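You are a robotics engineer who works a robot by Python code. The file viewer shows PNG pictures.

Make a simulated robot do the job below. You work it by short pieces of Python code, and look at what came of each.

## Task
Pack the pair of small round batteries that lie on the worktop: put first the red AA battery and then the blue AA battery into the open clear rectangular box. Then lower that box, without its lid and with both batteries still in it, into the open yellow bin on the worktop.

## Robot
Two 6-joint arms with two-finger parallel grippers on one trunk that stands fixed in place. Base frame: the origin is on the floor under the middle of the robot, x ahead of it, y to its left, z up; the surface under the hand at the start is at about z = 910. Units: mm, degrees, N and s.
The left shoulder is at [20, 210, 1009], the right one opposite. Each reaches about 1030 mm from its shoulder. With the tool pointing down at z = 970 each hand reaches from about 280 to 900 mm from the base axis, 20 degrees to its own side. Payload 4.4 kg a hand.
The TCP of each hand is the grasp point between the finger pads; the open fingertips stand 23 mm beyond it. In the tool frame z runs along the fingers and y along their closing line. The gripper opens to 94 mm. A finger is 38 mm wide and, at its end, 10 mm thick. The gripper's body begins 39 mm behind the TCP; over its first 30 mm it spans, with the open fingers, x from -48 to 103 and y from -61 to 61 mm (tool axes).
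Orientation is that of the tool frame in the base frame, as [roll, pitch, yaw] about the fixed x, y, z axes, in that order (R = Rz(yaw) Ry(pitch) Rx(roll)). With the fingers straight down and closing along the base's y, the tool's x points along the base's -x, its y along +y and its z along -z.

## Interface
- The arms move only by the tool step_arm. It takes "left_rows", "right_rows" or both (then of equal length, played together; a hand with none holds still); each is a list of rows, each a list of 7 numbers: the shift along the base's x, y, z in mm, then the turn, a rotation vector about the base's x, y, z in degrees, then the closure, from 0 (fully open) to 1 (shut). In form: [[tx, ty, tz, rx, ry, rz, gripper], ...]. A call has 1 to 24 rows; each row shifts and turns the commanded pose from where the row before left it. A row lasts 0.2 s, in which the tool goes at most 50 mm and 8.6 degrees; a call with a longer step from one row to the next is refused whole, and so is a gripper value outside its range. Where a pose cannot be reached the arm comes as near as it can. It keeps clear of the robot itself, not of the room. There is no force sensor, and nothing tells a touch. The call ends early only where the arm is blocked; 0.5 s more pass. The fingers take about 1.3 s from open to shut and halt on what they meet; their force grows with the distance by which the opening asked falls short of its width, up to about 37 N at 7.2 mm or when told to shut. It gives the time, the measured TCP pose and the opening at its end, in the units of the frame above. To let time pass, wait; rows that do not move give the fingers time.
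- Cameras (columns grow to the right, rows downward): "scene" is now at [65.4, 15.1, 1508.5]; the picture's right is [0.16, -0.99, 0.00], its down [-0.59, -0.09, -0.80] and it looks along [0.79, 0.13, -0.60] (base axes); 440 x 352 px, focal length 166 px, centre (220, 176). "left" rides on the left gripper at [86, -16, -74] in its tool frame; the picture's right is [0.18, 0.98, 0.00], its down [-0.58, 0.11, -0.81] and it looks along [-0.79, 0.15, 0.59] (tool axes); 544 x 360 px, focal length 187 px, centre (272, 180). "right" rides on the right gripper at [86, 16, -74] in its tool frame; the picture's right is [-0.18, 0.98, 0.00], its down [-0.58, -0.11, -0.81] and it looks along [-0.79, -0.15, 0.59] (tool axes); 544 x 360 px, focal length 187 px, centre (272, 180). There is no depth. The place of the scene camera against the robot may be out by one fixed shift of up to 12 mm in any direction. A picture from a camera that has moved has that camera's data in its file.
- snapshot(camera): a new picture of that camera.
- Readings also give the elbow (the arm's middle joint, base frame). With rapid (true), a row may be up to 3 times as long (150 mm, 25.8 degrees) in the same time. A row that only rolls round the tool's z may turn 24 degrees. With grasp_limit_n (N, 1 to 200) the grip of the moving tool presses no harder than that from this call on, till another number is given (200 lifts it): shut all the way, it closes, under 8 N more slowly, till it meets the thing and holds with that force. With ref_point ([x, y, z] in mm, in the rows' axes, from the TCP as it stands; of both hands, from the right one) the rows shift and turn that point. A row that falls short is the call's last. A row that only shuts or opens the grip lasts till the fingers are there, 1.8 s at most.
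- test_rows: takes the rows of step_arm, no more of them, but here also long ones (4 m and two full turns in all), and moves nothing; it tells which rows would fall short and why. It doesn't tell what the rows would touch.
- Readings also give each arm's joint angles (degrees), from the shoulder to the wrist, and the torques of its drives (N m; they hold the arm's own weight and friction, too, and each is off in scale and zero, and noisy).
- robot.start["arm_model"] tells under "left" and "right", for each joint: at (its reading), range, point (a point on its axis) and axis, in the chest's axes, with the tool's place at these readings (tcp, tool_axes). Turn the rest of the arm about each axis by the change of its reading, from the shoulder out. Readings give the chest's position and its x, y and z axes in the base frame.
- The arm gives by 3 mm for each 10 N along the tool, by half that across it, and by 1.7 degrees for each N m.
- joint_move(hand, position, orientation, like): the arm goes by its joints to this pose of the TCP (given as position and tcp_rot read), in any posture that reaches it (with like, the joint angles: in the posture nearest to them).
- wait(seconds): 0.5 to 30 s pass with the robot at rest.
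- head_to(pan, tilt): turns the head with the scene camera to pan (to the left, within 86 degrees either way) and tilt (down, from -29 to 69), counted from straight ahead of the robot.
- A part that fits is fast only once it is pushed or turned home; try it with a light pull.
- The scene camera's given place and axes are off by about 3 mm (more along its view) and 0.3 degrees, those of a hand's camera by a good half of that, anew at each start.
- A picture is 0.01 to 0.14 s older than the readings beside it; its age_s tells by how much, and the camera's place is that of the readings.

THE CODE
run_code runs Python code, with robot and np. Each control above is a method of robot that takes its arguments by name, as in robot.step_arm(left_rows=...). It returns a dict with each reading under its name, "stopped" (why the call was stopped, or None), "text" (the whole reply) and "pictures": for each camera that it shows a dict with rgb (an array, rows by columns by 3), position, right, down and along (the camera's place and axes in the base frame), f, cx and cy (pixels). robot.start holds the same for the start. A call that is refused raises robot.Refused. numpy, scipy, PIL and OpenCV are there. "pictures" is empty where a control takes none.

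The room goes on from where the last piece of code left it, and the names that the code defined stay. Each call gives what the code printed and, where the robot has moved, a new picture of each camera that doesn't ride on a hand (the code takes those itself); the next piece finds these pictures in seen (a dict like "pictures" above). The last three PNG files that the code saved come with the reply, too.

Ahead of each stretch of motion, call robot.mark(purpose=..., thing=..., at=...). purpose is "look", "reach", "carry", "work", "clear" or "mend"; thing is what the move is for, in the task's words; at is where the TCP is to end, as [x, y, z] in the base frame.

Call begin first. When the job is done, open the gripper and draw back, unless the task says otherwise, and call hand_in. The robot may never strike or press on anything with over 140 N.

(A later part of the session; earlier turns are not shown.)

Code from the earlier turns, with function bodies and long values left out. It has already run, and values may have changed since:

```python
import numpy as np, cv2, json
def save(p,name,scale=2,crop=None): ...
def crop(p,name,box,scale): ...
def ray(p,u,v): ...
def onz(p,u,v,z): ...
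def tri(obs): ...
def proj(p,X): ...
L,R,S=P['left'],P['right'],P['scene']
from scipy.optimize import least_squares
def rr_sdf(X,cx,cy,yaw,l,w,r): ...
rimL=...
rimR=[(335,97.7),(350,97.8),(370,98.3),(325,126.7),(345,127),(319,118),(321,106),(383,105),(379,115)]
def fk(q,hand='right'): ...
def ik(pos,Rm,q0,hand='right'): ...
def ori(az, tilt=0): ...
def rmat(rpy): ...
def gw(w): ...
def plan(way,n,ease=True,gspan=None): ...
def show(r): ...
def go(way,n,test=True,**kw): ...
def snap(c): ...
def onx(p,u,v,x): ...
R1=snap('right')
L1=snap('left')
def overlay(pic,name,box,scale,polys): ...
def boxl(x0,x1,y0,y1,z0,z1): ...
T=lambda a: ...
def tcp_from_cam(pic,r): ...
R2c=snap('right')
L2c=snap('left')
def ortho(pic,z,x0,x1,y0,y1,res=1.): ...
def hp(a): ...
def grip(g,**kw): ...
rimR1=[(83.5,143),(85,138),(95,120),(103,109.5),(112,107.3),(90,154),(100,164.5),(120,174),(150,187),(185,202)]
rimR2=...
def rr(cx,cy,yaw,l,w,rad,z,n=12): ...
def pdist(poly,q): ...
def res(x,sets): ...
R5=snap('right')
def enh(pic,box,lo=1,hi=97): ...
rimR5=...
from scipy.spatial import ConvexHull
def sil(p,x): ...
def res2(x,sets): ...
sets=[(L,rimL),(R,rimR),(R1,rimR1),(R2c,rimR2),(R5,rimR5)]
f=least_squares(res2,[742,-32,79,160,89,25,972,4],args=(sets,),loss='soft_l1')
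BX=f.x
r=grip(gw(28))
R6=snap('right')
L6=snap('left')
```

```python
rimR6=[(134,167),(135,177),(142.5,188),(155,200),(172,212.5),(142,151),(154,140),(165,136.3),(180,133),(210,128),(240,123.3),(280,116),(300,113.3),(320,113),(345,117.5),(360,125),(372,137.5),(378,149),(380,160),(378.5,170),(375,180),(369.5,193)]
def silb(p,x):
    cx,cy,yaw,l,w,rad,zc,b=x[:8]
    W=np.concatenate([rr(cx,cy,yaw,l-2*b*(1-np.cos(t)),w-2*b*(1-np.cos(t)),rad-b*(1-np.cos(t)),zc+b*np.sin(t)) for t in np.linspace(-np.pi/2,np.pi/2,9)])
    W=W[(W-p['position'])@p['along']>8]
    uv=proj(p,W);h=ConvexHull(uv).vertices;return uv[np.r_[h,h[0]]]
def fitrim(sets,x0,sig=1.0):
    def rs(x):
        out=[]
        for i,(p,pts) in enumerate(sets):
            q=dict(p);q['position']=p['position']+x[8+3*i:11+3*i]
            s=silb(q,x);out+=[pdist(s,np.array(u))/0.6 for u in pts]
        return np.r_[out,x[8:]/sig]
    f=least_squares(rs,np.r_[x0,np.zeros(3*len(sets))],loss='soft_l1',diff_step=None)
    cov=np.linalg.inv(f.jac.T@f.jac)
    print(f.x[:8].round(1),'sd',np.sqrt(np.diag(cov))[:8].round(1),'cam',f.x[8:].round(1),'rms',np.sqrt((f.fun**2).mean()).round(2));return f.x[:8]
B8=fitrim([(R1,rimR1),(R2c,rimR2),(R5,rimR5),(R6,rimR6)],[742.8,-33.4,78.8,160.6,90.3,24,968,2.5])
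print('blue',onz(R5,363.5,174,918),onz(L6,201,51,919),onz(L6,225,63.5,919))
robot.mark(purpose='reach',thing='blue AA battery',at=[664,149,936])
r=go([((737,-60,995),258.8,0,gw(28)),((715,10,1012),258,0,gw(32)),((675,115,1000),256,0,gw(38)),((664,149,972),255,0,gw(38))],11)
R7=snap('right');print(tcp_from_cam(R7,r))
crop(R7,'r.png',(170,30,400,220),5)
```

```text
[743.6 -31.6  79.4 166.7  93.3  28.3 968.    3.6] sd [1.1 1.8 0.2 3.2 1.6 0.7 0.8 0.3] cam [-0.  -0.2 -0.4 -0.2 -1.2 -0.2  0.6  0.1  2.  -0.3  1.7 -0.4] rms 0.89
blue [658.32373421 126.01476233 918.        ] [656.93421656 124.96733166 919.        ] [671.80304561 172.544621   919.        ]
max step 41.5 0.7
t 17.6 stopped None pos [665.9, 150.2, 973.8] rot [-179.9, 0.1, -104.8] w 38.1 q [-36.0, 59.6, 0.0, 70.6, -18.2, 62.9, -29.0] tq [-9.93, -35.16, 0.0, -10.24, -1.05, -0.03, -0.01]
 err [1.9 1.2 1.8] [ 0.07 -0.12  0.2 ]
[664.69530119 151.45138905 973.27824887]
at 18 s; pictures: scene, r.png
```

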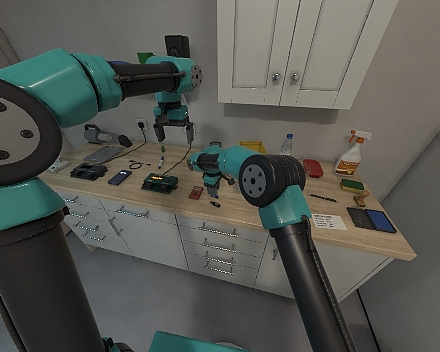

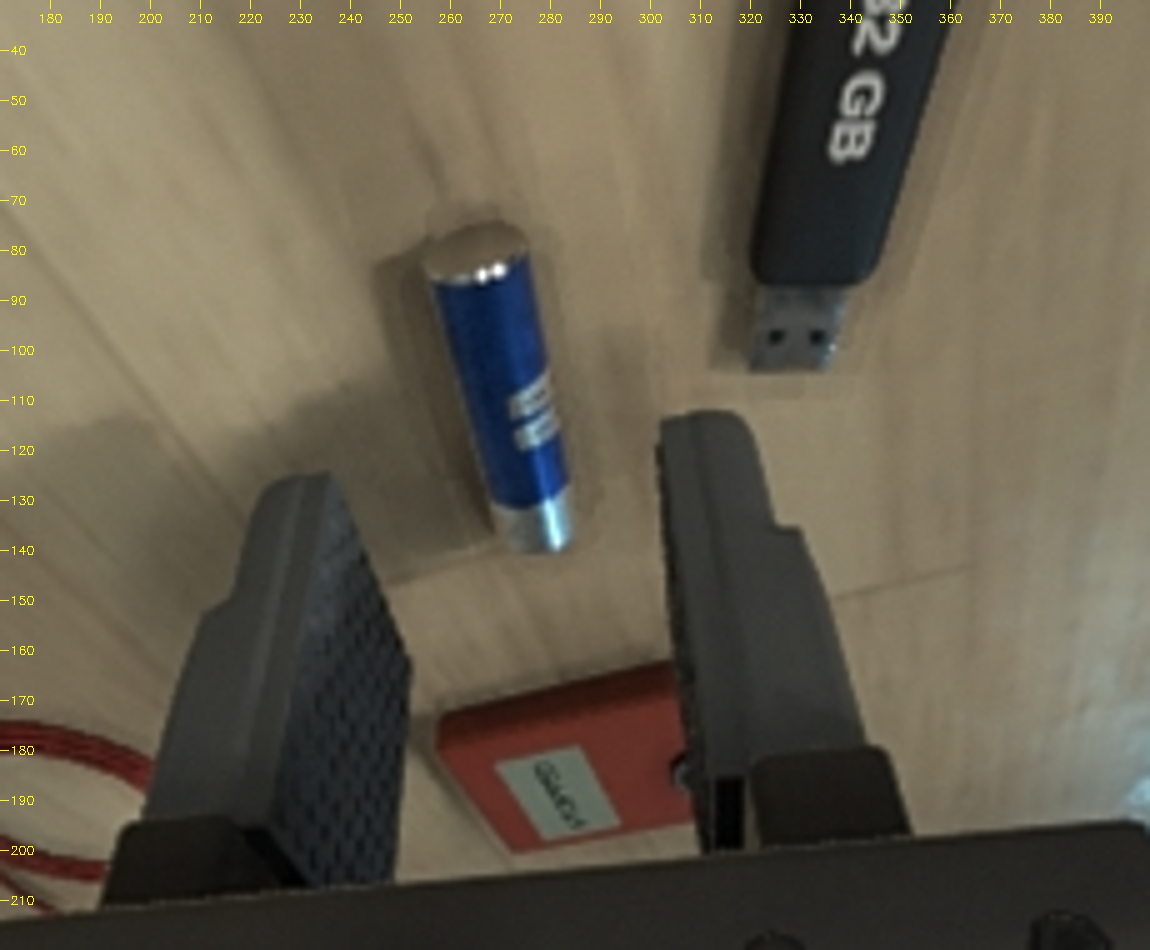

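```python
z=917.5
a=onz(R7,255.3,82,z);b=onz(R7,275.3,79,z);c=onz(R7,269.3,137.5,z);d=onz(R7,285,134.5,z);u=(c+d-a-b)/2
print(np.degrees(np.arctan2(u[1],u[0])).round(1),((a+b+c+d)/4).round(1),np.linalg.norm(u))
Rm=rmat(r['right_tcp_rot']);t=tcp_from_cam(R7,r)
for uv in [(320,104),(320.5,84)]: print('usb in tool',(Rm.T@(onz(R7,*uv,916)-t)).round(1))
r=go([((664.3,148,935),255,0,gw(30))],4)
R8=snap('right')
a=R8['rgb'][115:160,255:295].astype(int);nb=((a[...,2]>1.6*a[...,0])&(a[...,2]>40)).sum();print('blue px',nb)
if nb>120: r=grip(1.0,grasp_limit_n=20)
R8=snap('right');print(tcp_from_cam(R8,r))
crop(R8,'r.png',(170,60,400,220),5)
```

```text
75.3 [664.9 151.  917.5] 49.323199189078935
usb in tool [-0.5 36.9 57.2]
usb in tool [15.  37.  57.2]
max step 13.9 0.0
t 18.7 stopped None pos [666.0, 148.7, 935.6] rot [-180.0, 0.0, -105.2] w 29.7 q [-35.1, 61.7, 0.0, 72.4, -19.1, 59.1, -27.9] tq [-10.75, -36.19, -0.08, -10.27, -1.17, -0.02, -0.01]
 err [1.7 0.7 0.6] [-0.  -0.  -0.2]
blue px 467
t 20.2 stopped None pos [665.9, 148.8, 935.8] rot [-180.0, 0.0, -105.2] w 13.4 q [-35.1, 61.6, 0.0, 72.4, -19.1, 59.1, -27.9] tq [-10.52, -35.45, 0.06, -10.48, -1.1, 0.07, 0.02]
 err [1.6 0.8 0.8] [-0.  -0.  -0.2]
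[664.68853327 149.29639167 936.4       ]
at 20 s; pictures: scene, r.png
```

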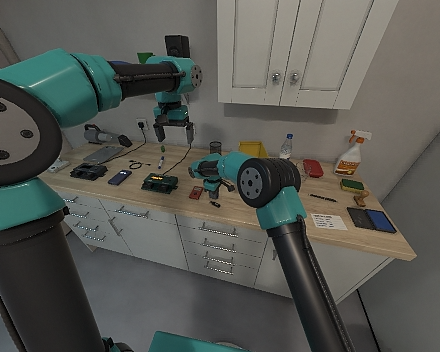

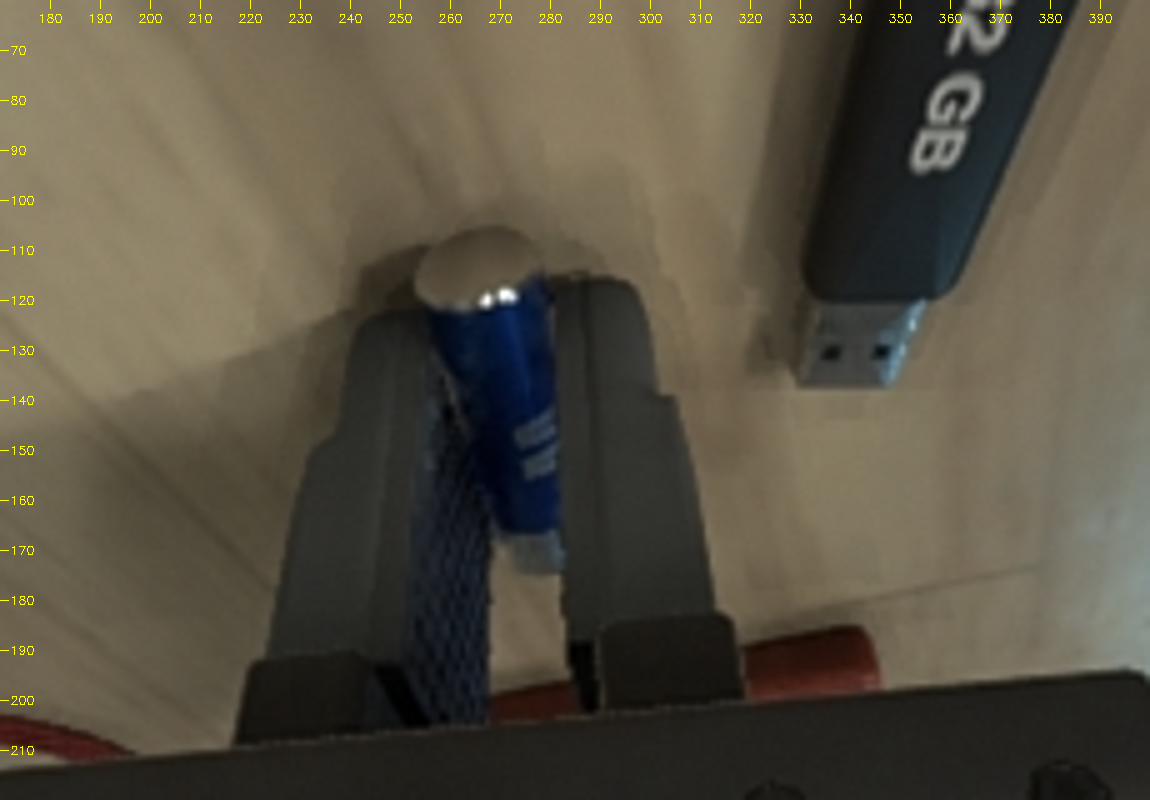

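```python
robot.mark(purpose='carry',thing='blue AA battery',at=[749,-2,939])
r=go([((666,145,980),255,0,1),((700,85,1018),257,0,1),((749,-3,1012),259.2,0,1)],10)
def avg(c,n=4):
    p=snap(c);p['rgb']=np.mean([snap(c)['rgb'] for i in range(n)],0).astype(np.uint8);return p
R9=avg('right');L9=snap('left');print(tcp_from_cam(R9,r))
overlay(R9,'r.png',(130,0,420,230),4.5,[(rr(*B8[:7]),(255,0,0))])
save(R9,'r2.png',2.5)
```

```text
max step 34.7 0.8
t 22.6 stopped None pos [747.0, -4.5, 1010.5] rot [-179.7, -0.3, -101.0] w 13.0 q [-24.4, 56.6, 0.0, 62.8, -19.8, 70.2, -46.3] tq [-12.19, -35.24, 0.05, -10.74, -1.33, -0.03, 0.06]
 err [-2.  -1.5 -1.5] [-0.35 -0.24 -0.2 ]
[ 746.62166448   -2.48795938 1011.53551012]
at 23 s; pictures: scene, r.png, r2.png
```

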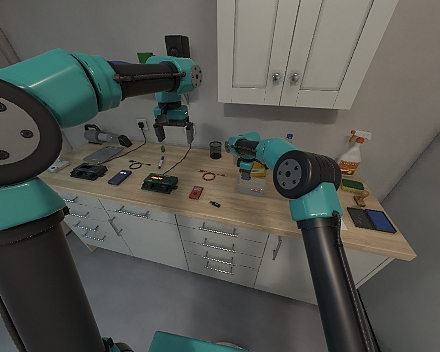

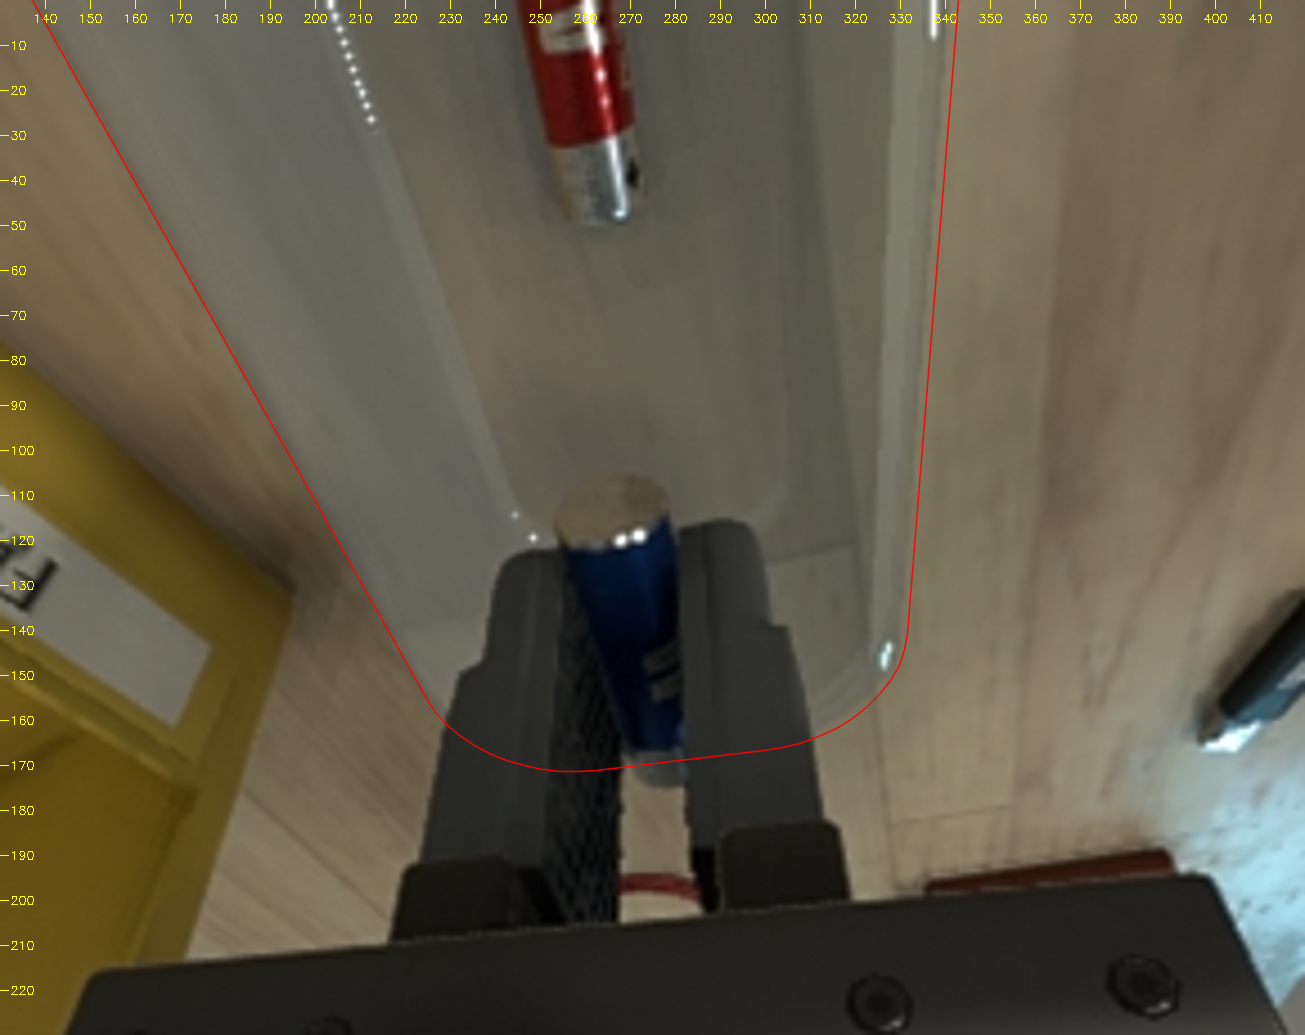

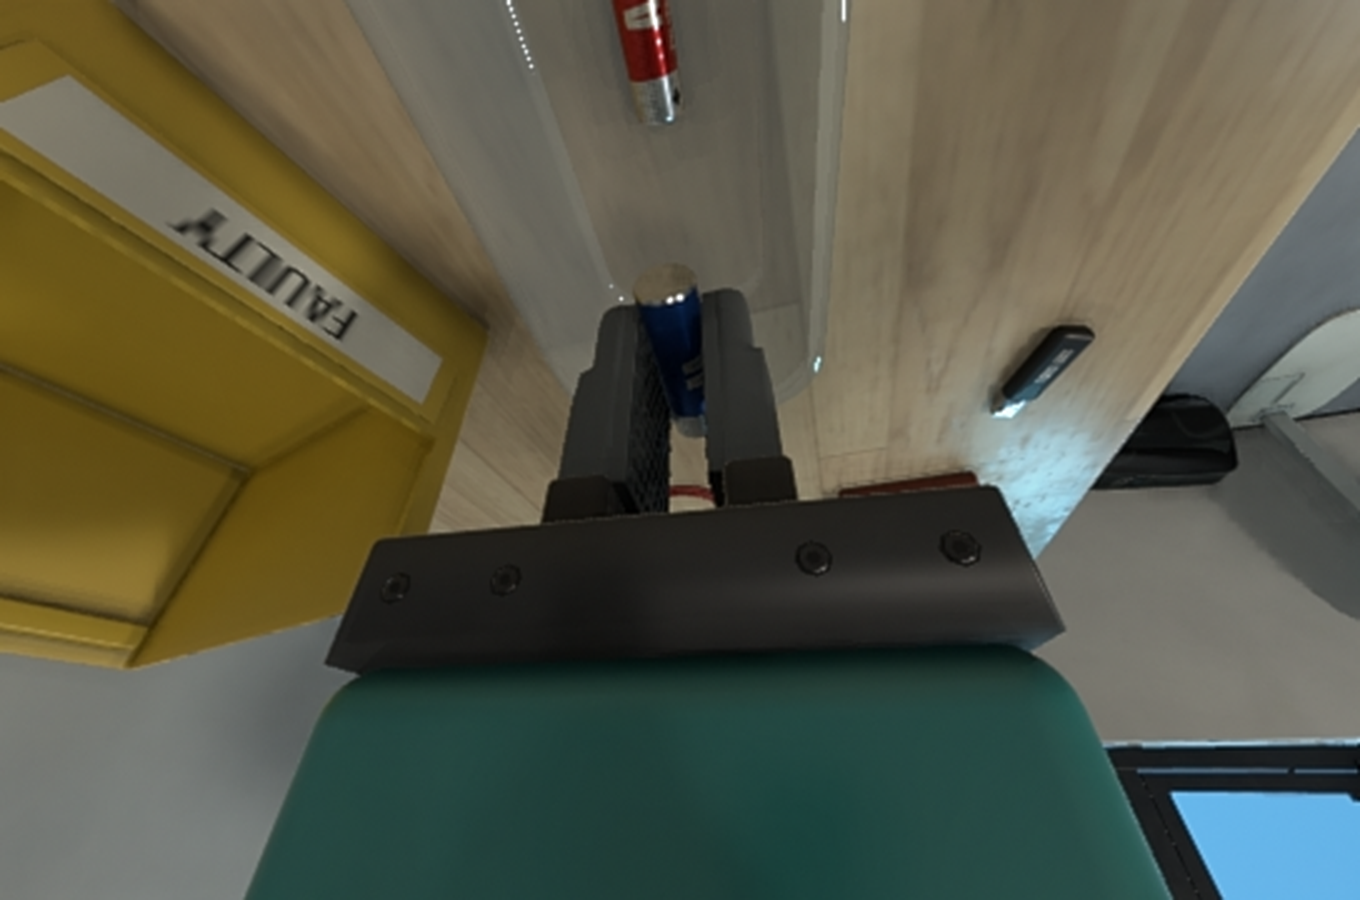

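```python
print('red end',onz(R9,264,47,920),'floor end',onz(R9,250,121,913),onz(R9,298,118,913))
r=go([((749.3,-2.5,938.5),259.2,0,1)],6)
robot.mark(purpose='clear',thing='blue AA battery',at=[749,-2,1020])
r=grip(gw(28))
R10=avg('right');L10=snap('left');print(tcp_from_cam(R10,r))
overlay(R10,'r.png',(0,0,544,300),2.6,[(rr(*B8[:7])[-14:],(255,0,0))])
crop(enh(R9,(130,0,345,165),1,98),'r2.png',(130,0,350,175),6)
```

```text
red end [740.9608306  -35.86074845 920.        ] floor end [783.89785762  23.98889259 913.        ] [734.22271506  39.21852933 913.        ]
max step 20.4 0.0
t 24.1 stopped None pos [749.4, -3.5, 939.4] rot [-179.5, 0.0, -101.0] w 13.0 q [-22.6, 59.9, 0.0, 66.9, -21.3, 62.5, -45.0] tq [-10.12, -31.3, -0.01, -9.08, -0.9, -0.04, 0.01]
 err [ 0.1 -1.   0.9] [-0.09 -0.49 -0.2 ]
t 24.9 stopped None pos [748.8, -1.7, 936.1] rot [179.9, -0.2, -101.0] w 28.2 q [-22.5, 60.3, 0.0, 66.5, -21.0, 62.9, -45.3] tq [-11.51, -34.84, -0.01, -10.36, -1.2, 0.18, 0.06]
 err [-0.5  0.8 -2.4] [-0.18  0.14 -0.2 ]
[750.13939722  -2.36252967 936.87244244]
at 25 s; pictures: scene, r.png, r2.png
```

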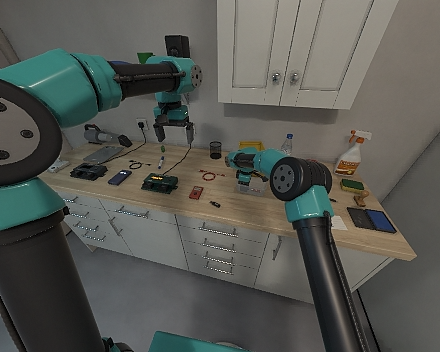

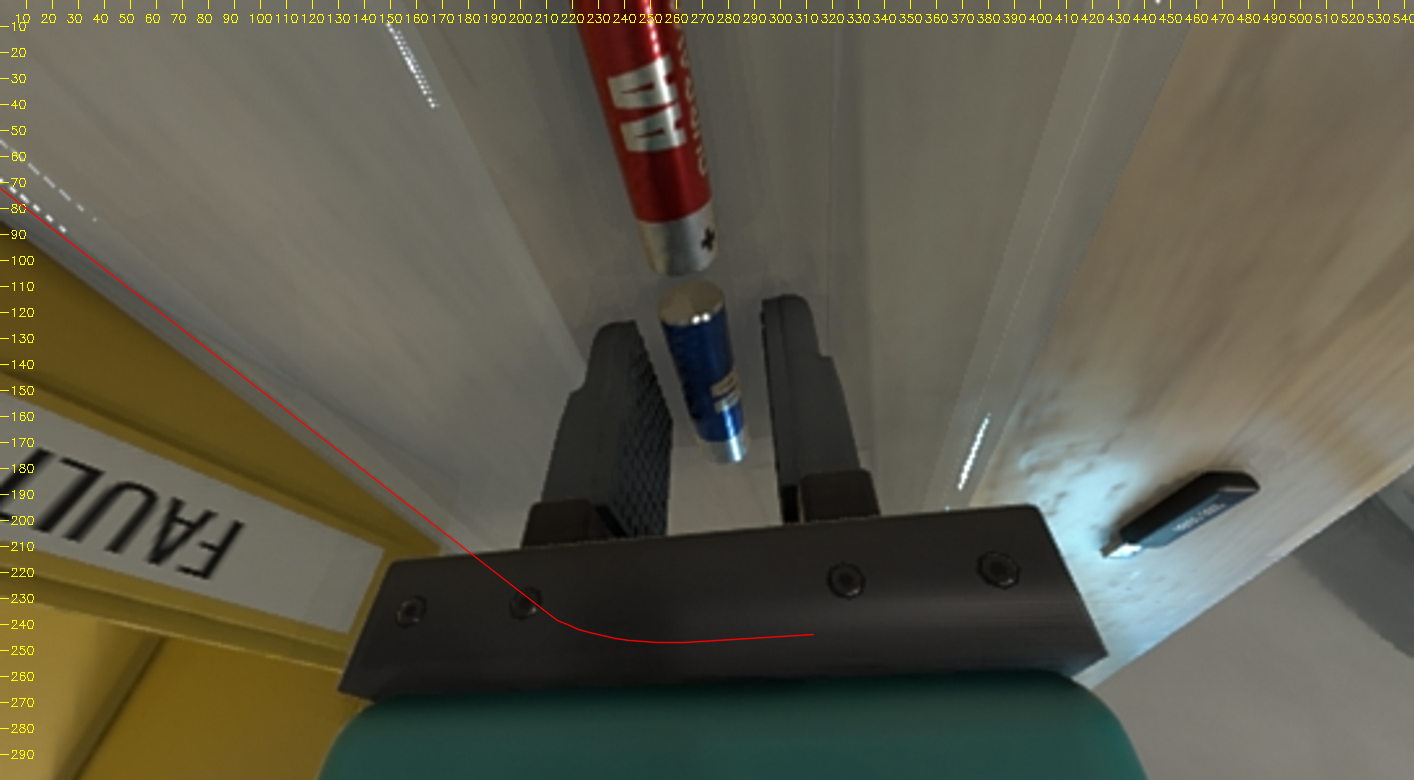

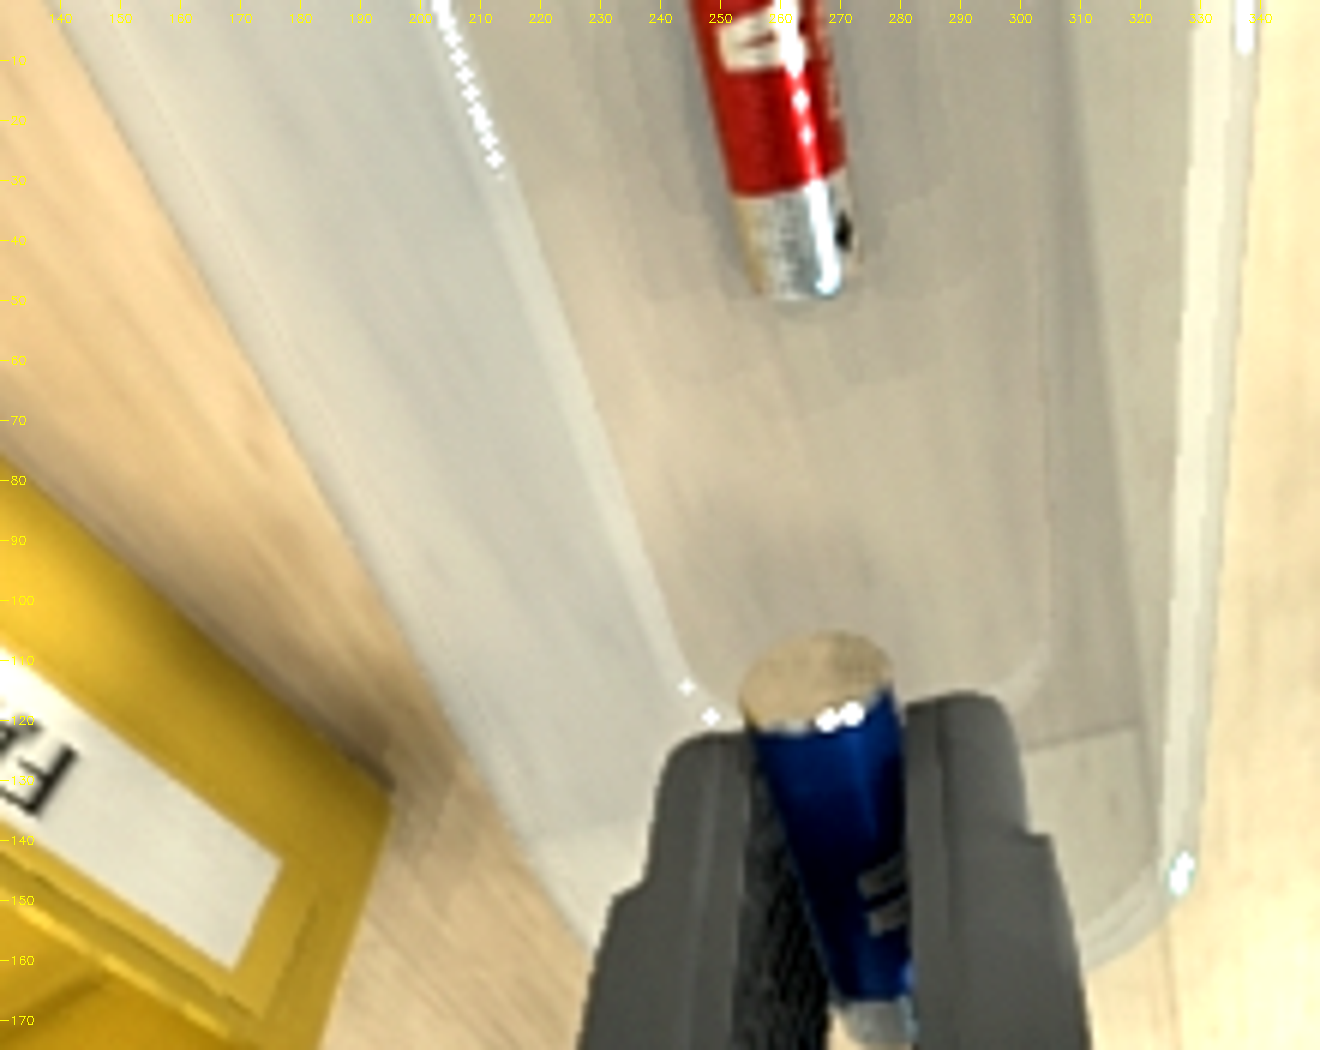

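```python
def chroma(pic):
    a=pic['rgb'].astype(np.float32)+4;return cv2.GaussianBlur(a[...,2]/a[...,0],(0,0),0.7)
def cpic(pic,lo,hi):
    q=dict(pic);g=np.clip((chroma(pic)-lo)/(hi-lo)*255,0,255).astype(np.uint8);q['rgb']=np.dstack([g]*3);return q
crop(enh(R10,(360,0,470,150),1,98),'r.png',(340,0,480,200),6)
crop(enh(R10,(0,60,190,215),1,99),'r2.png',(0,50,200,220),6)
```

```text
at 25 s; pictures: r.png, r2.png
```

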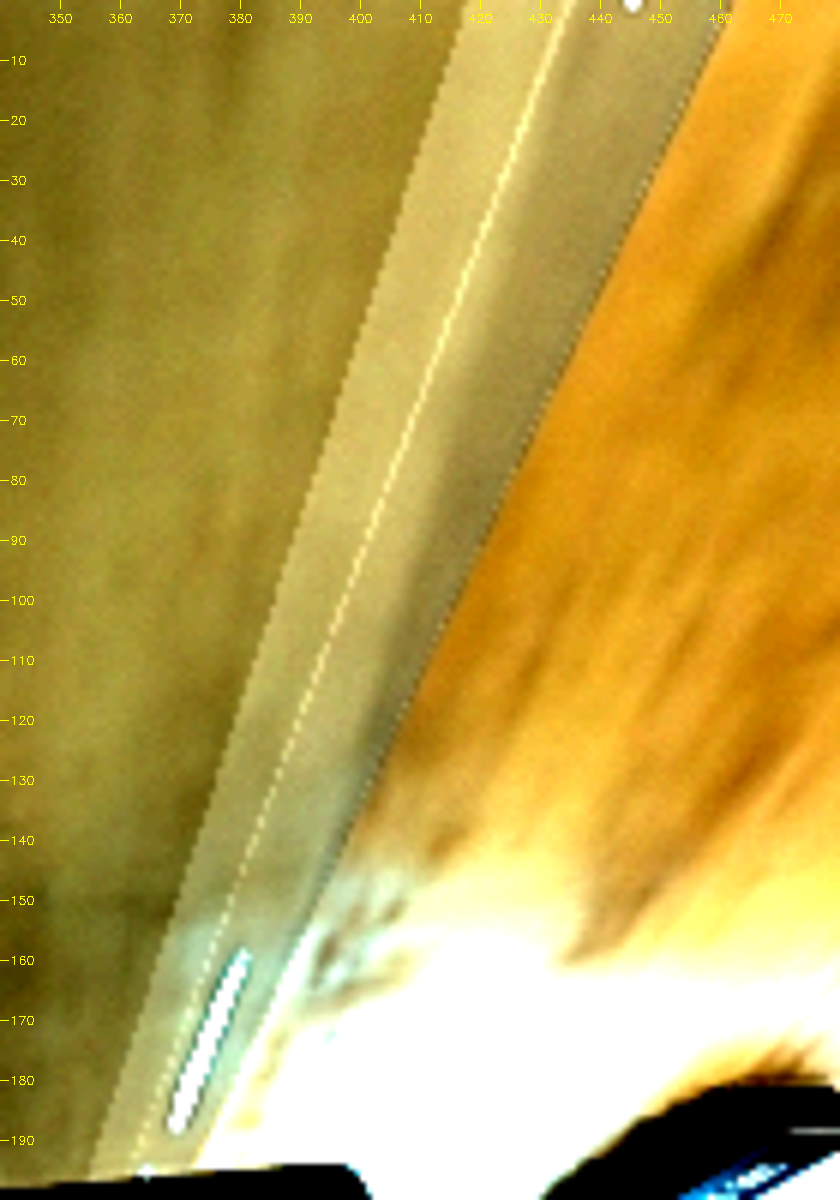

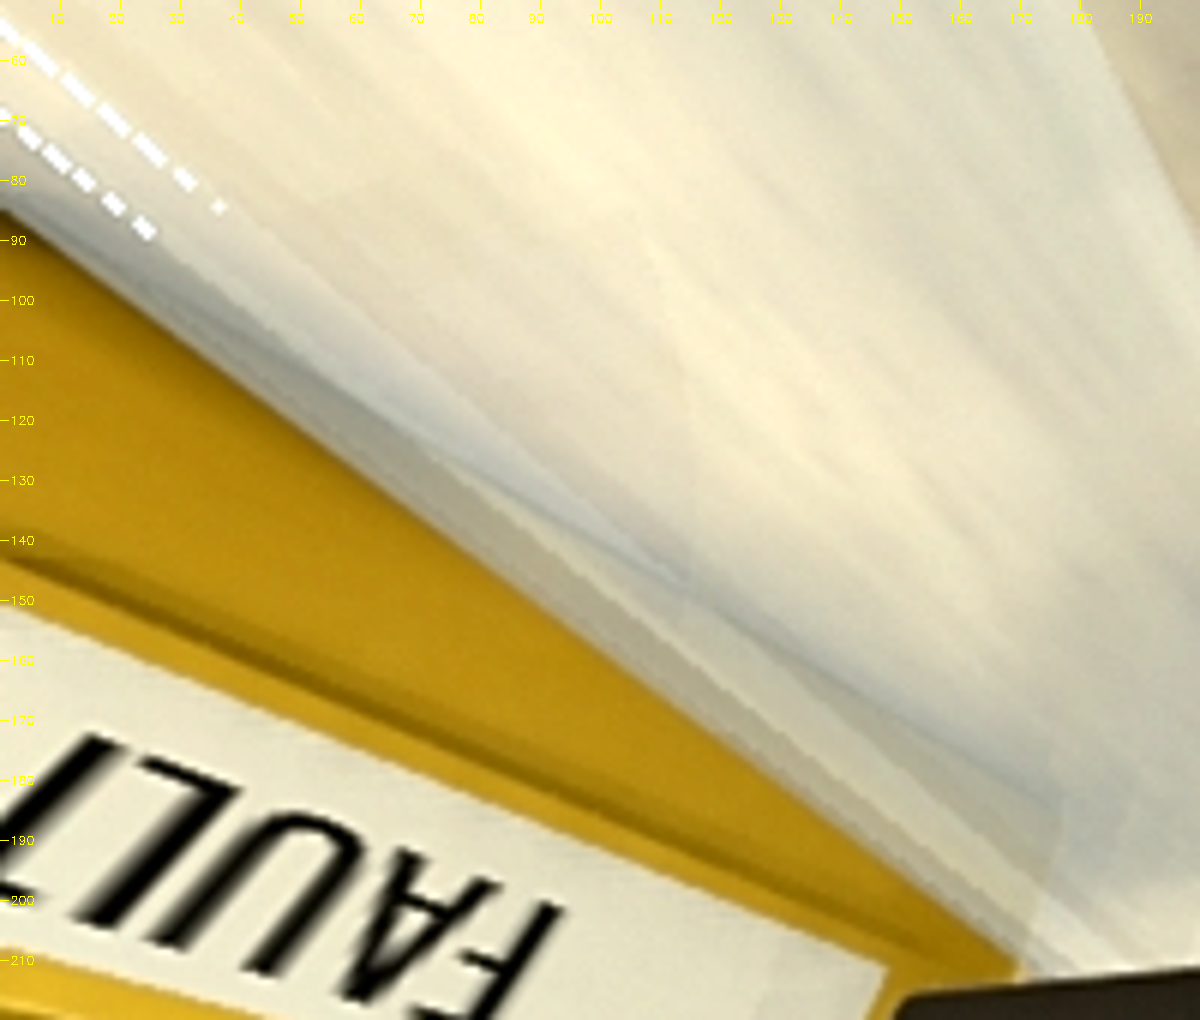

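```python
edges={'R5':(R5,[(200,94),(208,109),(220,131),(229,147)],[(332,75),(331,90),(330.3,105),(329,135),(328,160)]),
'R9':(R9,[(140,5),(150,21),(160,38),(175,63),(190,89),(205,114),(218,139)],[(340.3,5),(338,35),(335.7,70),(333.5,100),(331,130)]),
'R6':(R6,[(155,200),(172,212.5)],[(375,180),(369.5,193)]),
'R10':(R10,[(1,85),(40,114),(70,136.5),(100,158.5),(130,180.7),(168,209)],[(462,1),(449,30),(432,68),(417.5,100),(402,133),(387,166),(374.5,193)])}
yaw=79.2;ax=np.array([np.cos(np.radians(yaw)),np.sin(np.radians(yaw)),0]);lat=np.array([ax[1],-ax[0],0]);c0=np.array([743,-32.5,0])
for k,(p,l,rg) in edges.items():
    print(k,'cam z',p['position'][2],'cam lat',((p['position']-c0)@lat).round(1))
    for z in (968,970,972):
        A=np.array([onz(p,u,v,z) for u,v in l]);B=np.array([onz(p,u,v,z) for u,v in rg])
        a=(A-c0)@lat;b=(B-c0)@lat
        print('  ',z,'w',(a.mean()-b.mean()).round(1),'mid',((a.mean()+b.mean())/2).round(1),a.round(1),b.round(1))
rimR9=edges['R9'][1]+edges['R9'][2]+[(228,157),(329.3,146),(325,154),(318,159),(312,161.5)]
rimR10=edges['R10'][1]+edges['R10'][2]
B8=fitrim([(R1,rimR1),(R2c,rimR2),(R5,rimR5),(R6,rimR6),(R9,rimR9),(R10,rimR10)],B8)
B8b=fitrim([(L,rimL),(R,rimR),(R1,rimR1),(R2c,rimR2),(R5,rimR5),(R6,rimR6),(R9,rimR9),(R10,rimR10)],B8)
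```

```text
R5 cam z 1097.3 cam lat -18.7
   968 w 91.9 mid -0.4 [45.9 45.8 45.6 45.1] [-46.2 -46.1 -46.1 -46.4 -46.8]
   970 w 90.5 mid -0.6 [44.9 44.9 44.6 44.1] [-45.8 -45.7 -45.7 -46.  -46.4]
   972 w 89.1 mid -0.9 [43.9 43.9 43.6 43.1] [-45.4 -45.2 -45.3 -45.6 -45.9]
R9 cam z 1085.9 cam lat -18.8
   968 w 91.0 mid 0.3 [47.1 46.6 46.4 45.7 45.3 44.4 44.9] [-45.1 -45.1 -45.3 -45.4 -45.3]
   970 w 89.5 mid -0.1 [46.  45.5 45.3 44.6 44.2 43.3 43.8] [-44.7 -44.7 -44.9 -45.  -44.8]
   972 w 87.9 mid -0.4 [44.9 44.4 44.2 43.6 43.1 42.3 42.7] [-44.2 -44.2 -44.4 -44.5 -44.4]
R6 cam z 1012.5 cam lat -17.5
   968 w 97.6 mid 2.3 [51.  51.1] [-46.5 -46.5]
   970 w 93.2 mid 1.4 [47.9 48.1] [-45.2 -45.2]
   972 w 88.8 mid 0.5 [44.9 45. ] [-43.9 -43.9]
R10 cam z 1011.2 cam lat -14.8
   968 w 95.9 mid 2.8 [50.6 50.7 50.8 50.7 50.8 50.9] [-44.9 -45.  -45.1 -45.2 -45.1 -45.2 -45.2]
   970 w 91.4 mid 2.0 [47.6 47.7 47.8 47.7 47.7 47.9] [-43.5 -43.6 -43.7 -43.8 -43.7 -43.8 -43.8]
   972 w 87.0 mid 1.2 [44.6 44.6 44.7 44.7 44.7 44.8] [-42.2 -42.2 -42.3 -42.4 -42.3 -42.4 -42.4]
[743.5 -32.5  79.5 165.   92.2  27.8 967.8   3.8] sd [0.8 1.1 0.1 2.  1.  0.5 0.7 0.3] cam [ 0.1 -0.3 -0.5 -0.2 -1.3 -0.2  1.   0.3  0.6  0.2  1.8 -1.   0.  -0.2
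  1.8 -1.1  0.1 -0.1] rms 0.94
[742.8 -33.6  79.5 161.4  90.3  27.1 968.9   3.9] sd [0.6 0.7 0.1 1.  0.6 0.4 0.6 0.3] cam [-0.7 -0.5  1.5 -0.2 -1.  -0.4  0.6  0.2 -0.3  0.2 -0.8  0.7  1.   1.4
 -0.8  0.2  3.  -0.8 -0.1 -0.3  0.4 -1.2  0.1  0.1] rms 0.99
at 25 s; pictures: none, as the robot has not moved
```

```python
# the small block on the gripper's back, from the left camera
p1,Rm1=np.array([625,-6,1017.7]),ori(230.5);p2,Rm2=np.array([629.7,-6.5,937.8]),ori(228.1)
def intool(pic,p,Rm): return dict(pic,position=Rm.T@(pic['position']-p),right=Rm.T@pic['right'],down=Rm.T@pic['down'],along=Rm.T@pic['along'])
A,B=intool(L1,p1,Rm1),intool(L2c,p2,Rm2)
print(onx(A,115.5,68,-48).round(1),onx(B,139,51,-48).round(1),onx(A,98,92,-48).round(1),onx(B,124.5,69.5,-48).round(1),tri([(A,115.5,68),(B,139,51)]))
YB=79.5;ax=np.array([np.cos(np.radians(YB)),np.sin(np.radians(YB)),0]);lat=np.array([ax[1],-ax[0],0]);c0=np.array([743.3,-32.7,0])
def bp(s,z,l=0): return c0+s*ax+l*lat+[0,0,z]
HB=8.8;bx=np.array([np.cos(np.radians(HB)),np.sin(np.radians(HB)),0]);by=np.array([-bx[1],bx[0],0]);b0=np.array([861.7,-50.3,0])
def binp(b,z,l=0): return b0+b*bx+l*by+[0,0,z]
q=np.array(r['right_joint angles'])
for p,az,t in [(bp(60,1015),259.5,10),(bp(92,1010),259.5,22),(bp(92,975),259.5,25),(bp(62,975),259.5,30),(bp(32,975),259.5,35),(bp(32,1020),259.5,35),((725,-35,1060),300,35),((720,-60,1062),340,35),(binp(-130,1062),368.8,35),(binp(-40,1062),368.8,35),(binp(62,1058),368.8,35),(binp(62,977),368.8,35)]:
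    q,e=ik(np.array(p,float),ori(az,t),q); pts=fk(q)[2]; print(np.round(p),az,t,q.round(0),round(e,1),'wrist',pts[5].round(0))
way=[(bp(31.5,992),259.3,0,gw(28)),(bp(45,1016),259.5,5,gw(70)),(bp(82,1018),259.5,20,0),(bp(92,1003),259.5,25,0),(bp(92,975),259.5,25,0)]
rows,_,pp=plan(way,15);print(np.c_[pp[1:].round(0),np.array(rows)[:,6].round(2)]);print(robot.test_rows(right_rows=rows)['text'])
```

```text
[-48.   24.2 -57.9] [-48.   29.  -68.4] [-48.   -4.1 -87.7] [-48.    2.  -95.6] (array([-45.3,  10.9, -42.6]), [0.0, 0.0])
[ 754.   26. 1015.] 259.5 10 [-27.  63.   0.  53. -26.  82. -44.] 0.0 wrist [ 760.   56. 1189.]
[ 760.   58. 1010.] 259.5 22 [-30.  73.   0.  36. -33.  97. -45.] 0.0 wrist [ 772.  123. 1174.]
[760.  58. 975.] 259.5 25 [-30.  75.   0.  39. -35.  95. -43.] 0.0 wrist [ 774.  131. 1135.]
[755.  28. 975.] 259.5 30 [-29.  72.   0.  46. -39.  95. -41.] 0.0 wrist [ 771.  115. 1128.]
[749.  -1. 975.] 259.5 35 [-27.  70.   0.  52. -42.  95. -40.] 0.0 wrist [ 768.   99. 1120.]
[ 7.49e+02 -1.00e+00  1.02e+03] 259.5 35 [-28.  69.   0.  49. -42.  99. -43.] 0.0 wrist [ 768.   99. 1165.]
[ 725  -35 1060] 300 35 [-29.  50.   0.  83. -57.  71. -63.] 0.0 wrist [ 674.   53. 1205.]
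[ 720  -60 1062] 340 35 [-24.  39.   0. 100. -71.  43. -86.] 0.0 wrist [ 625.  -25. 1207.]
[ 733.  -70. 1062.] 368.8 35 [ -20.   37.    0.  101.  -63.   25. -121.] 0.0 wrist [ 633.  -86. 1207.]
[ 822.  -56. 1062.] 368.8 35 [ -20.   48.    0.   78.  -45.   32. -141.] 0.0 wrist [ 722.  -72. 1207.]
[ 923.  -41. 1058.] 368.8 35 [ -19.   68.    0.   34.  -29.   51. -163.] 0.0 wrist [ 823.  -56. 1203.]
[923. -41. 977.] 368.8 35 [ -17.   68.    0.   46.  -34.   40. -157.] 0.0 wrist [ 823.  -56. 1122.]
[[ 7.490e+02 -2.000e+00  9.420e+02  7.000e-01]
 [ 7.490e+02 -2.000e+00  9.540e+02  7.000e-01]
 [ 7.490e+02 -2.000e+00  9.720e+02  7.000e-01]
 [ 7.490e+02 -2.000e+00  9.890e+02  7.000e-01]
 [ 7.500e+02  4.000e+00  1.007e+03  4.700e-01]
 [ 7.520e+02  1.300e+01  1.016e+03  2.400e-01]
 [ 7.530e+02  2.100e+01  1.017e+03  1.900e-01]
 [ 7.550e+02  2.900e+01  1.017e+03  1.400e-01]
 [ 7.560e+02  3.600e+01  1.018e+03  9.000e-02]
 [ 7.570e+02  4.400e+01  1.018e+03  3.000e-02]
 [ 7.590e+02  5.100e+01  1.017e+03  0.000e+00]
 [ 7.600e+02  5.700e+01  1.006e+03  0.000e+00]
 [ 7.600e+02  5.800e+01  9.910e+02  0.000e+00]
 [ 7.600e+02  5.800e+01  9.790e+02  0.000e+00]
 [ 7.600e+02  5.800e+01  9.750e+02  0.000e+00]]
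every row is in reach
at 25 s; pictures: scene
```

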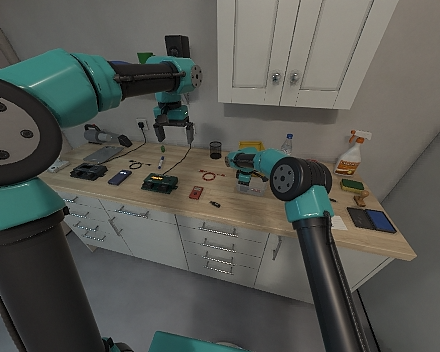

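```python
robot.mark(purpose='clear',thing='blue AA battery',at=bp(45,1016).round().tolist())
way=[(bp(31.5,992),259.3,0,gw(28)),(bp(45,1016),259.5,5,gw(70)),(bp(82,1018),259.5,20,0),(bp(93,1003),259.5,25,0),(bp(93,977),259.5,25,0)]
robot.mark(purpose='reach',thing='clear rectangular box',at=bp(32,976).round().tolist())
r=go(way,15)
R11=avg('right');L11=snap('left');t=tcp_from_cam(R11,r);print(t,(t-c0)@ax,(t-c0)@lat)
overlay(R11,'r.png',(100,0,440,230),4,[(rr(743.3,-32.7,79.5,163,90,27,970),(255,0,0))])
crop(L11,'l.png',(40,20,240,190),6)
```

```text
max step 18.7 3.1
t 28.3 stopped None pos [759.3, 59.1, 975.2] rot [-179.7, -25.2, -100.7] w 93.8 q [-29.9, 75.4, 0.0, 38.5, -35.2, 95.3, -42.6] tq [-12.02, -39.97, -0.13, -10.73, -1.52, 0.34, 0.03]
 err [-0.9  0.4 -1.8] [-0.25 -0.23 -0.07]
[758.70676574  58.795212   976.10249914] 92.7707762683553 -1.5249000110050879
at 28 s; pictures: scene, r.png, l.png
```

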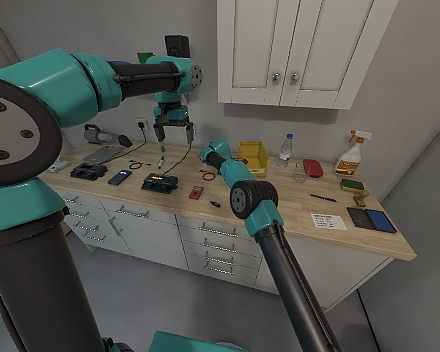

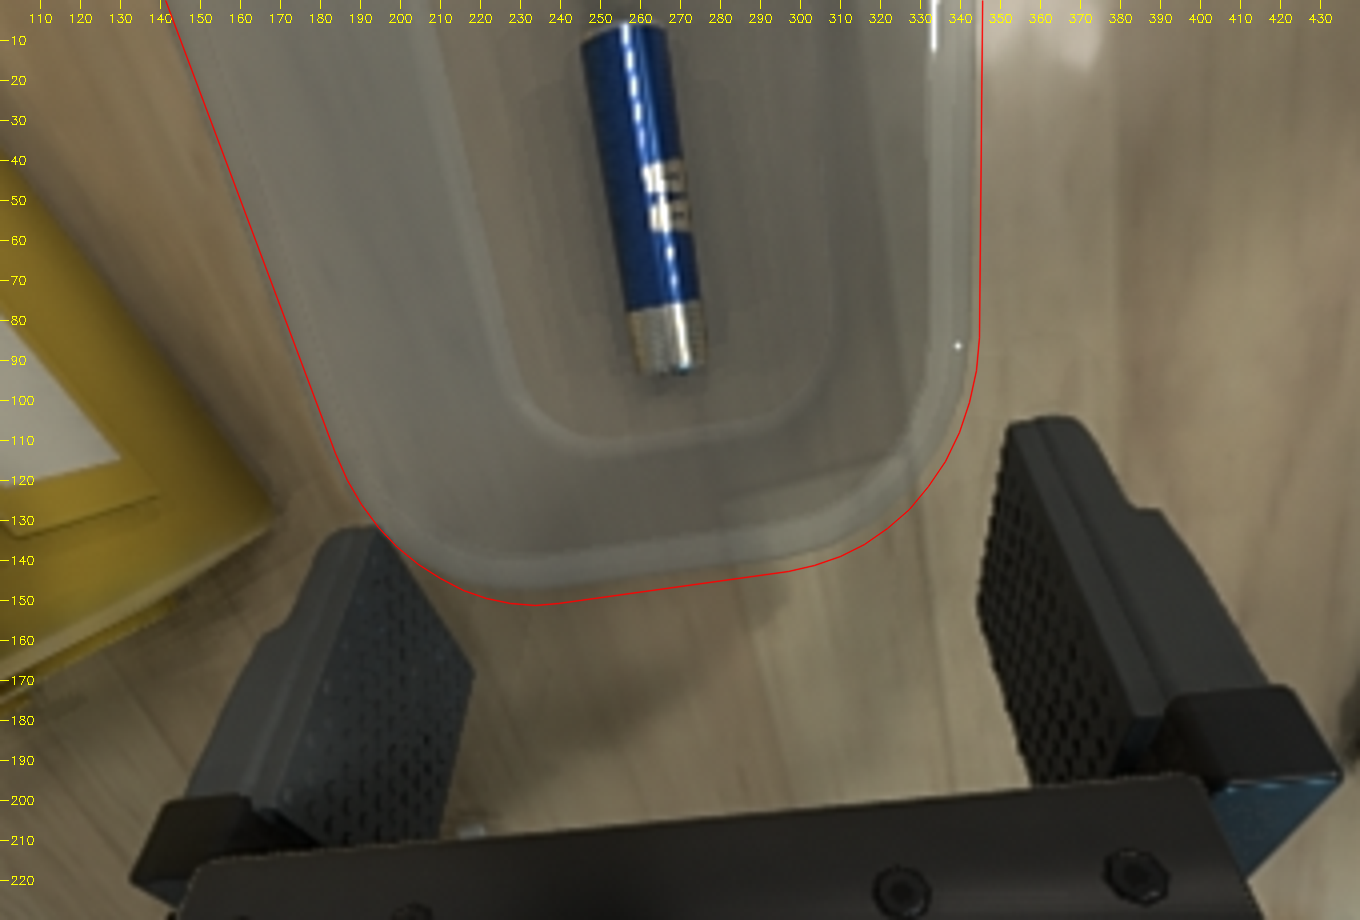

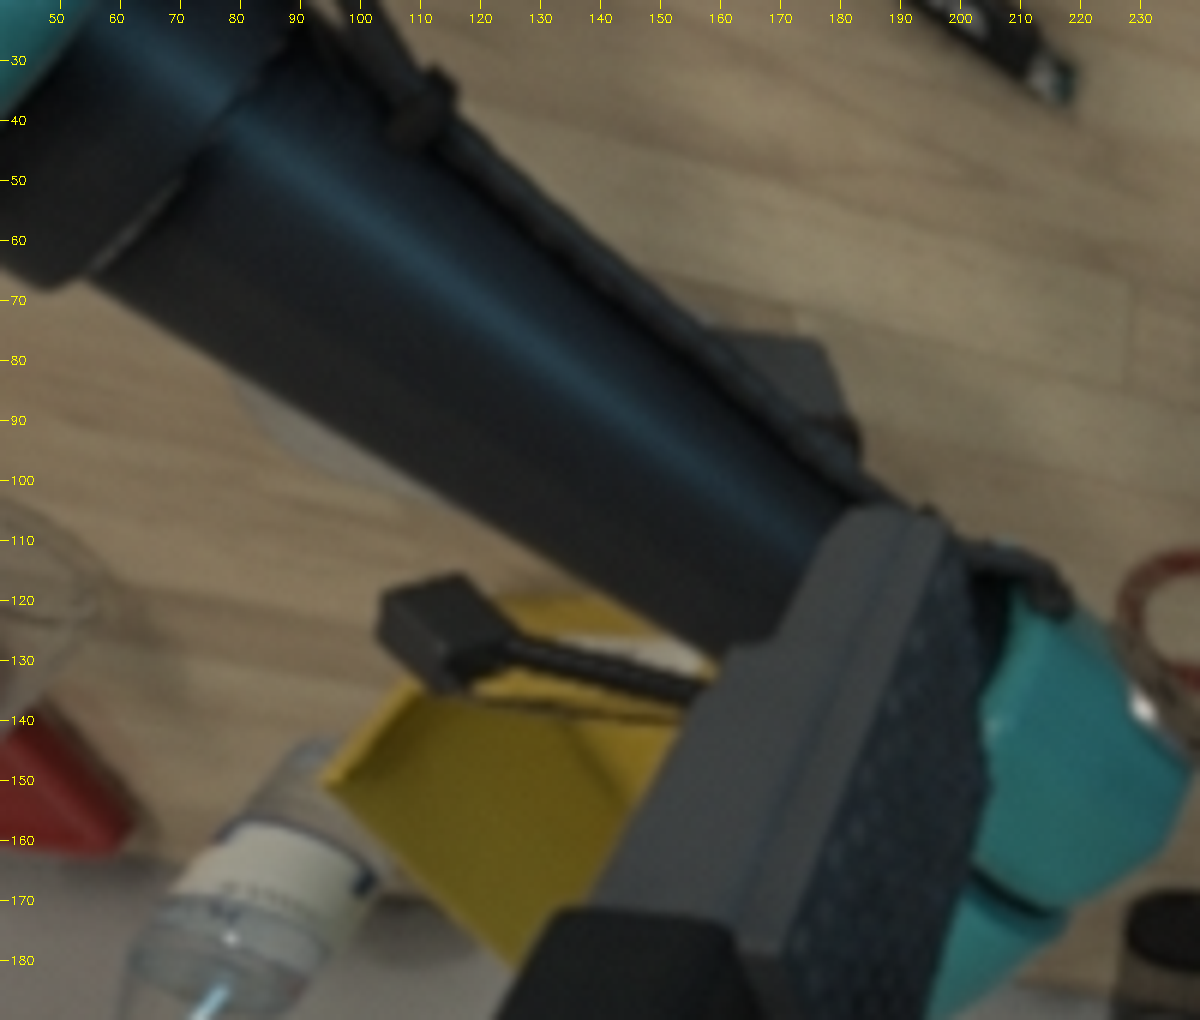

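```python
crop(enh(R11,(140,0,220,140),1,99),'r.png',(130,0,240,210),6)
crop(enh(R11,(300,15,390,140),1,99),'r2.png',(290,0,400,200),6)
Rm=rmat(r['right_tcp_rot'])
for nm,uv in [('R',(351.3,106)),('L',(194.5,131.5)),('Rfar',(344.3,153)),('Lfar',(218.5,168))]:
    P_=onz(intool(R11,t,Rm),*uv,23);W=Rm@P_+t;print(nm,P_.round(1),((W-c0)@lat).round(1),((W-c0)@ax).round(1),W[2].round(1))
```

```text
R [17.9 49.1 23. ] -50.6 66.9 962.7
L [ 17.8 -47.8  23. ] 46.4 66.8 963.1
Rfar [-20.6  49.7  23. ] -51.0 101.7 946.3
Lfar [-19.5 -47.7  23. ] 46.3 100.6 947.2
at 28 s; pictures: r.png, r2.png
```

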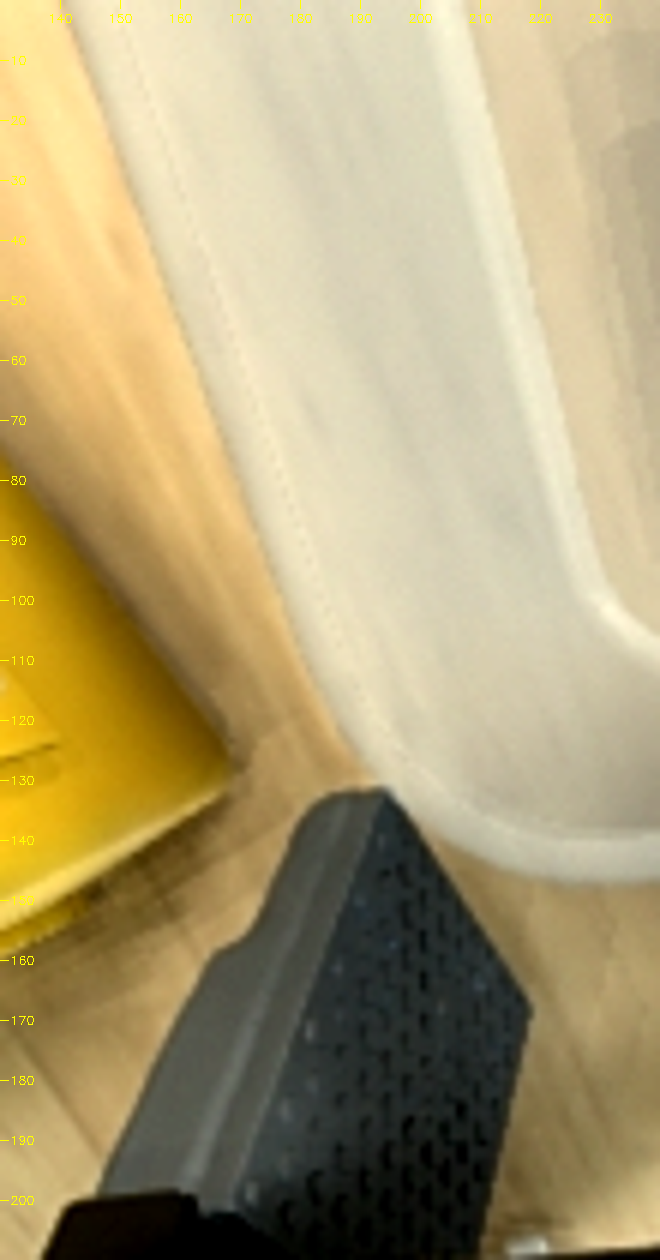

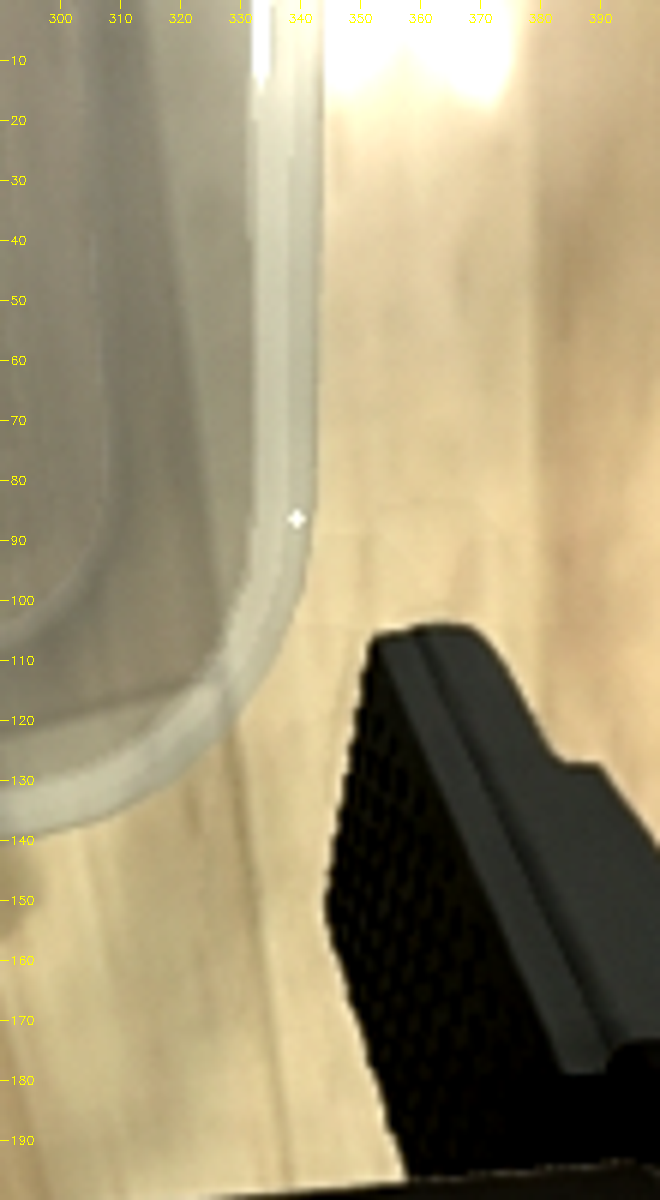

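```python
l=[(142,2),(151.7,30),(162,57),(172,85),(178,100)];rg=[(343.8,5),(343.7,30),(343.3,55),(342.7,80)]
for z in (968,970,972):
    A=np.array([onz(R11,u,v,z) for u,v in l]);B=np.array([onz(R11,u,v,z) for u,v in rg])
    a=(A-c0)@lat;b=(B-c0)@lat
    print(z,'w',(a.mean()-b.mean()).round(1),'mid',((a.mean()+b.mean())/2).round(1),a.round(1),b.round(1),((A-c0)@ax).round(0),'end',((onz(R11,260,144,z)-c0)@ax).round(1))
print((fk(r['right_joint angles'])[0]-c0)@lat,(np.array(r['right_position'])-c0)@lat)
```

```text
968 w 91.2 mid 0.9 [46.2 46.6 46.5 46.8 46.6] [-44.8 -44.8 -44.7 -44.5] [ 4. 15. 26. 39. 47.] end 79.7
970 w 89.6 mid 0.6 [45.  45.4 45.3 45.6 45.4] [-44.3 -44.4 -44.3 -44. ] [ 5. 15. 27. 39. 47.] end 79.1
972 w 88.0 mid 0.2 [43.9 44.2 44.2 44.5 44.3] [-43.9 -43.9 -43.8 -43.6] [ 6. 16. 27. 40. 47.] end 78.5
-0.5238346081130251 -0.9971427191558635
at 28 s; pictures: none, as the robot has not moved
```

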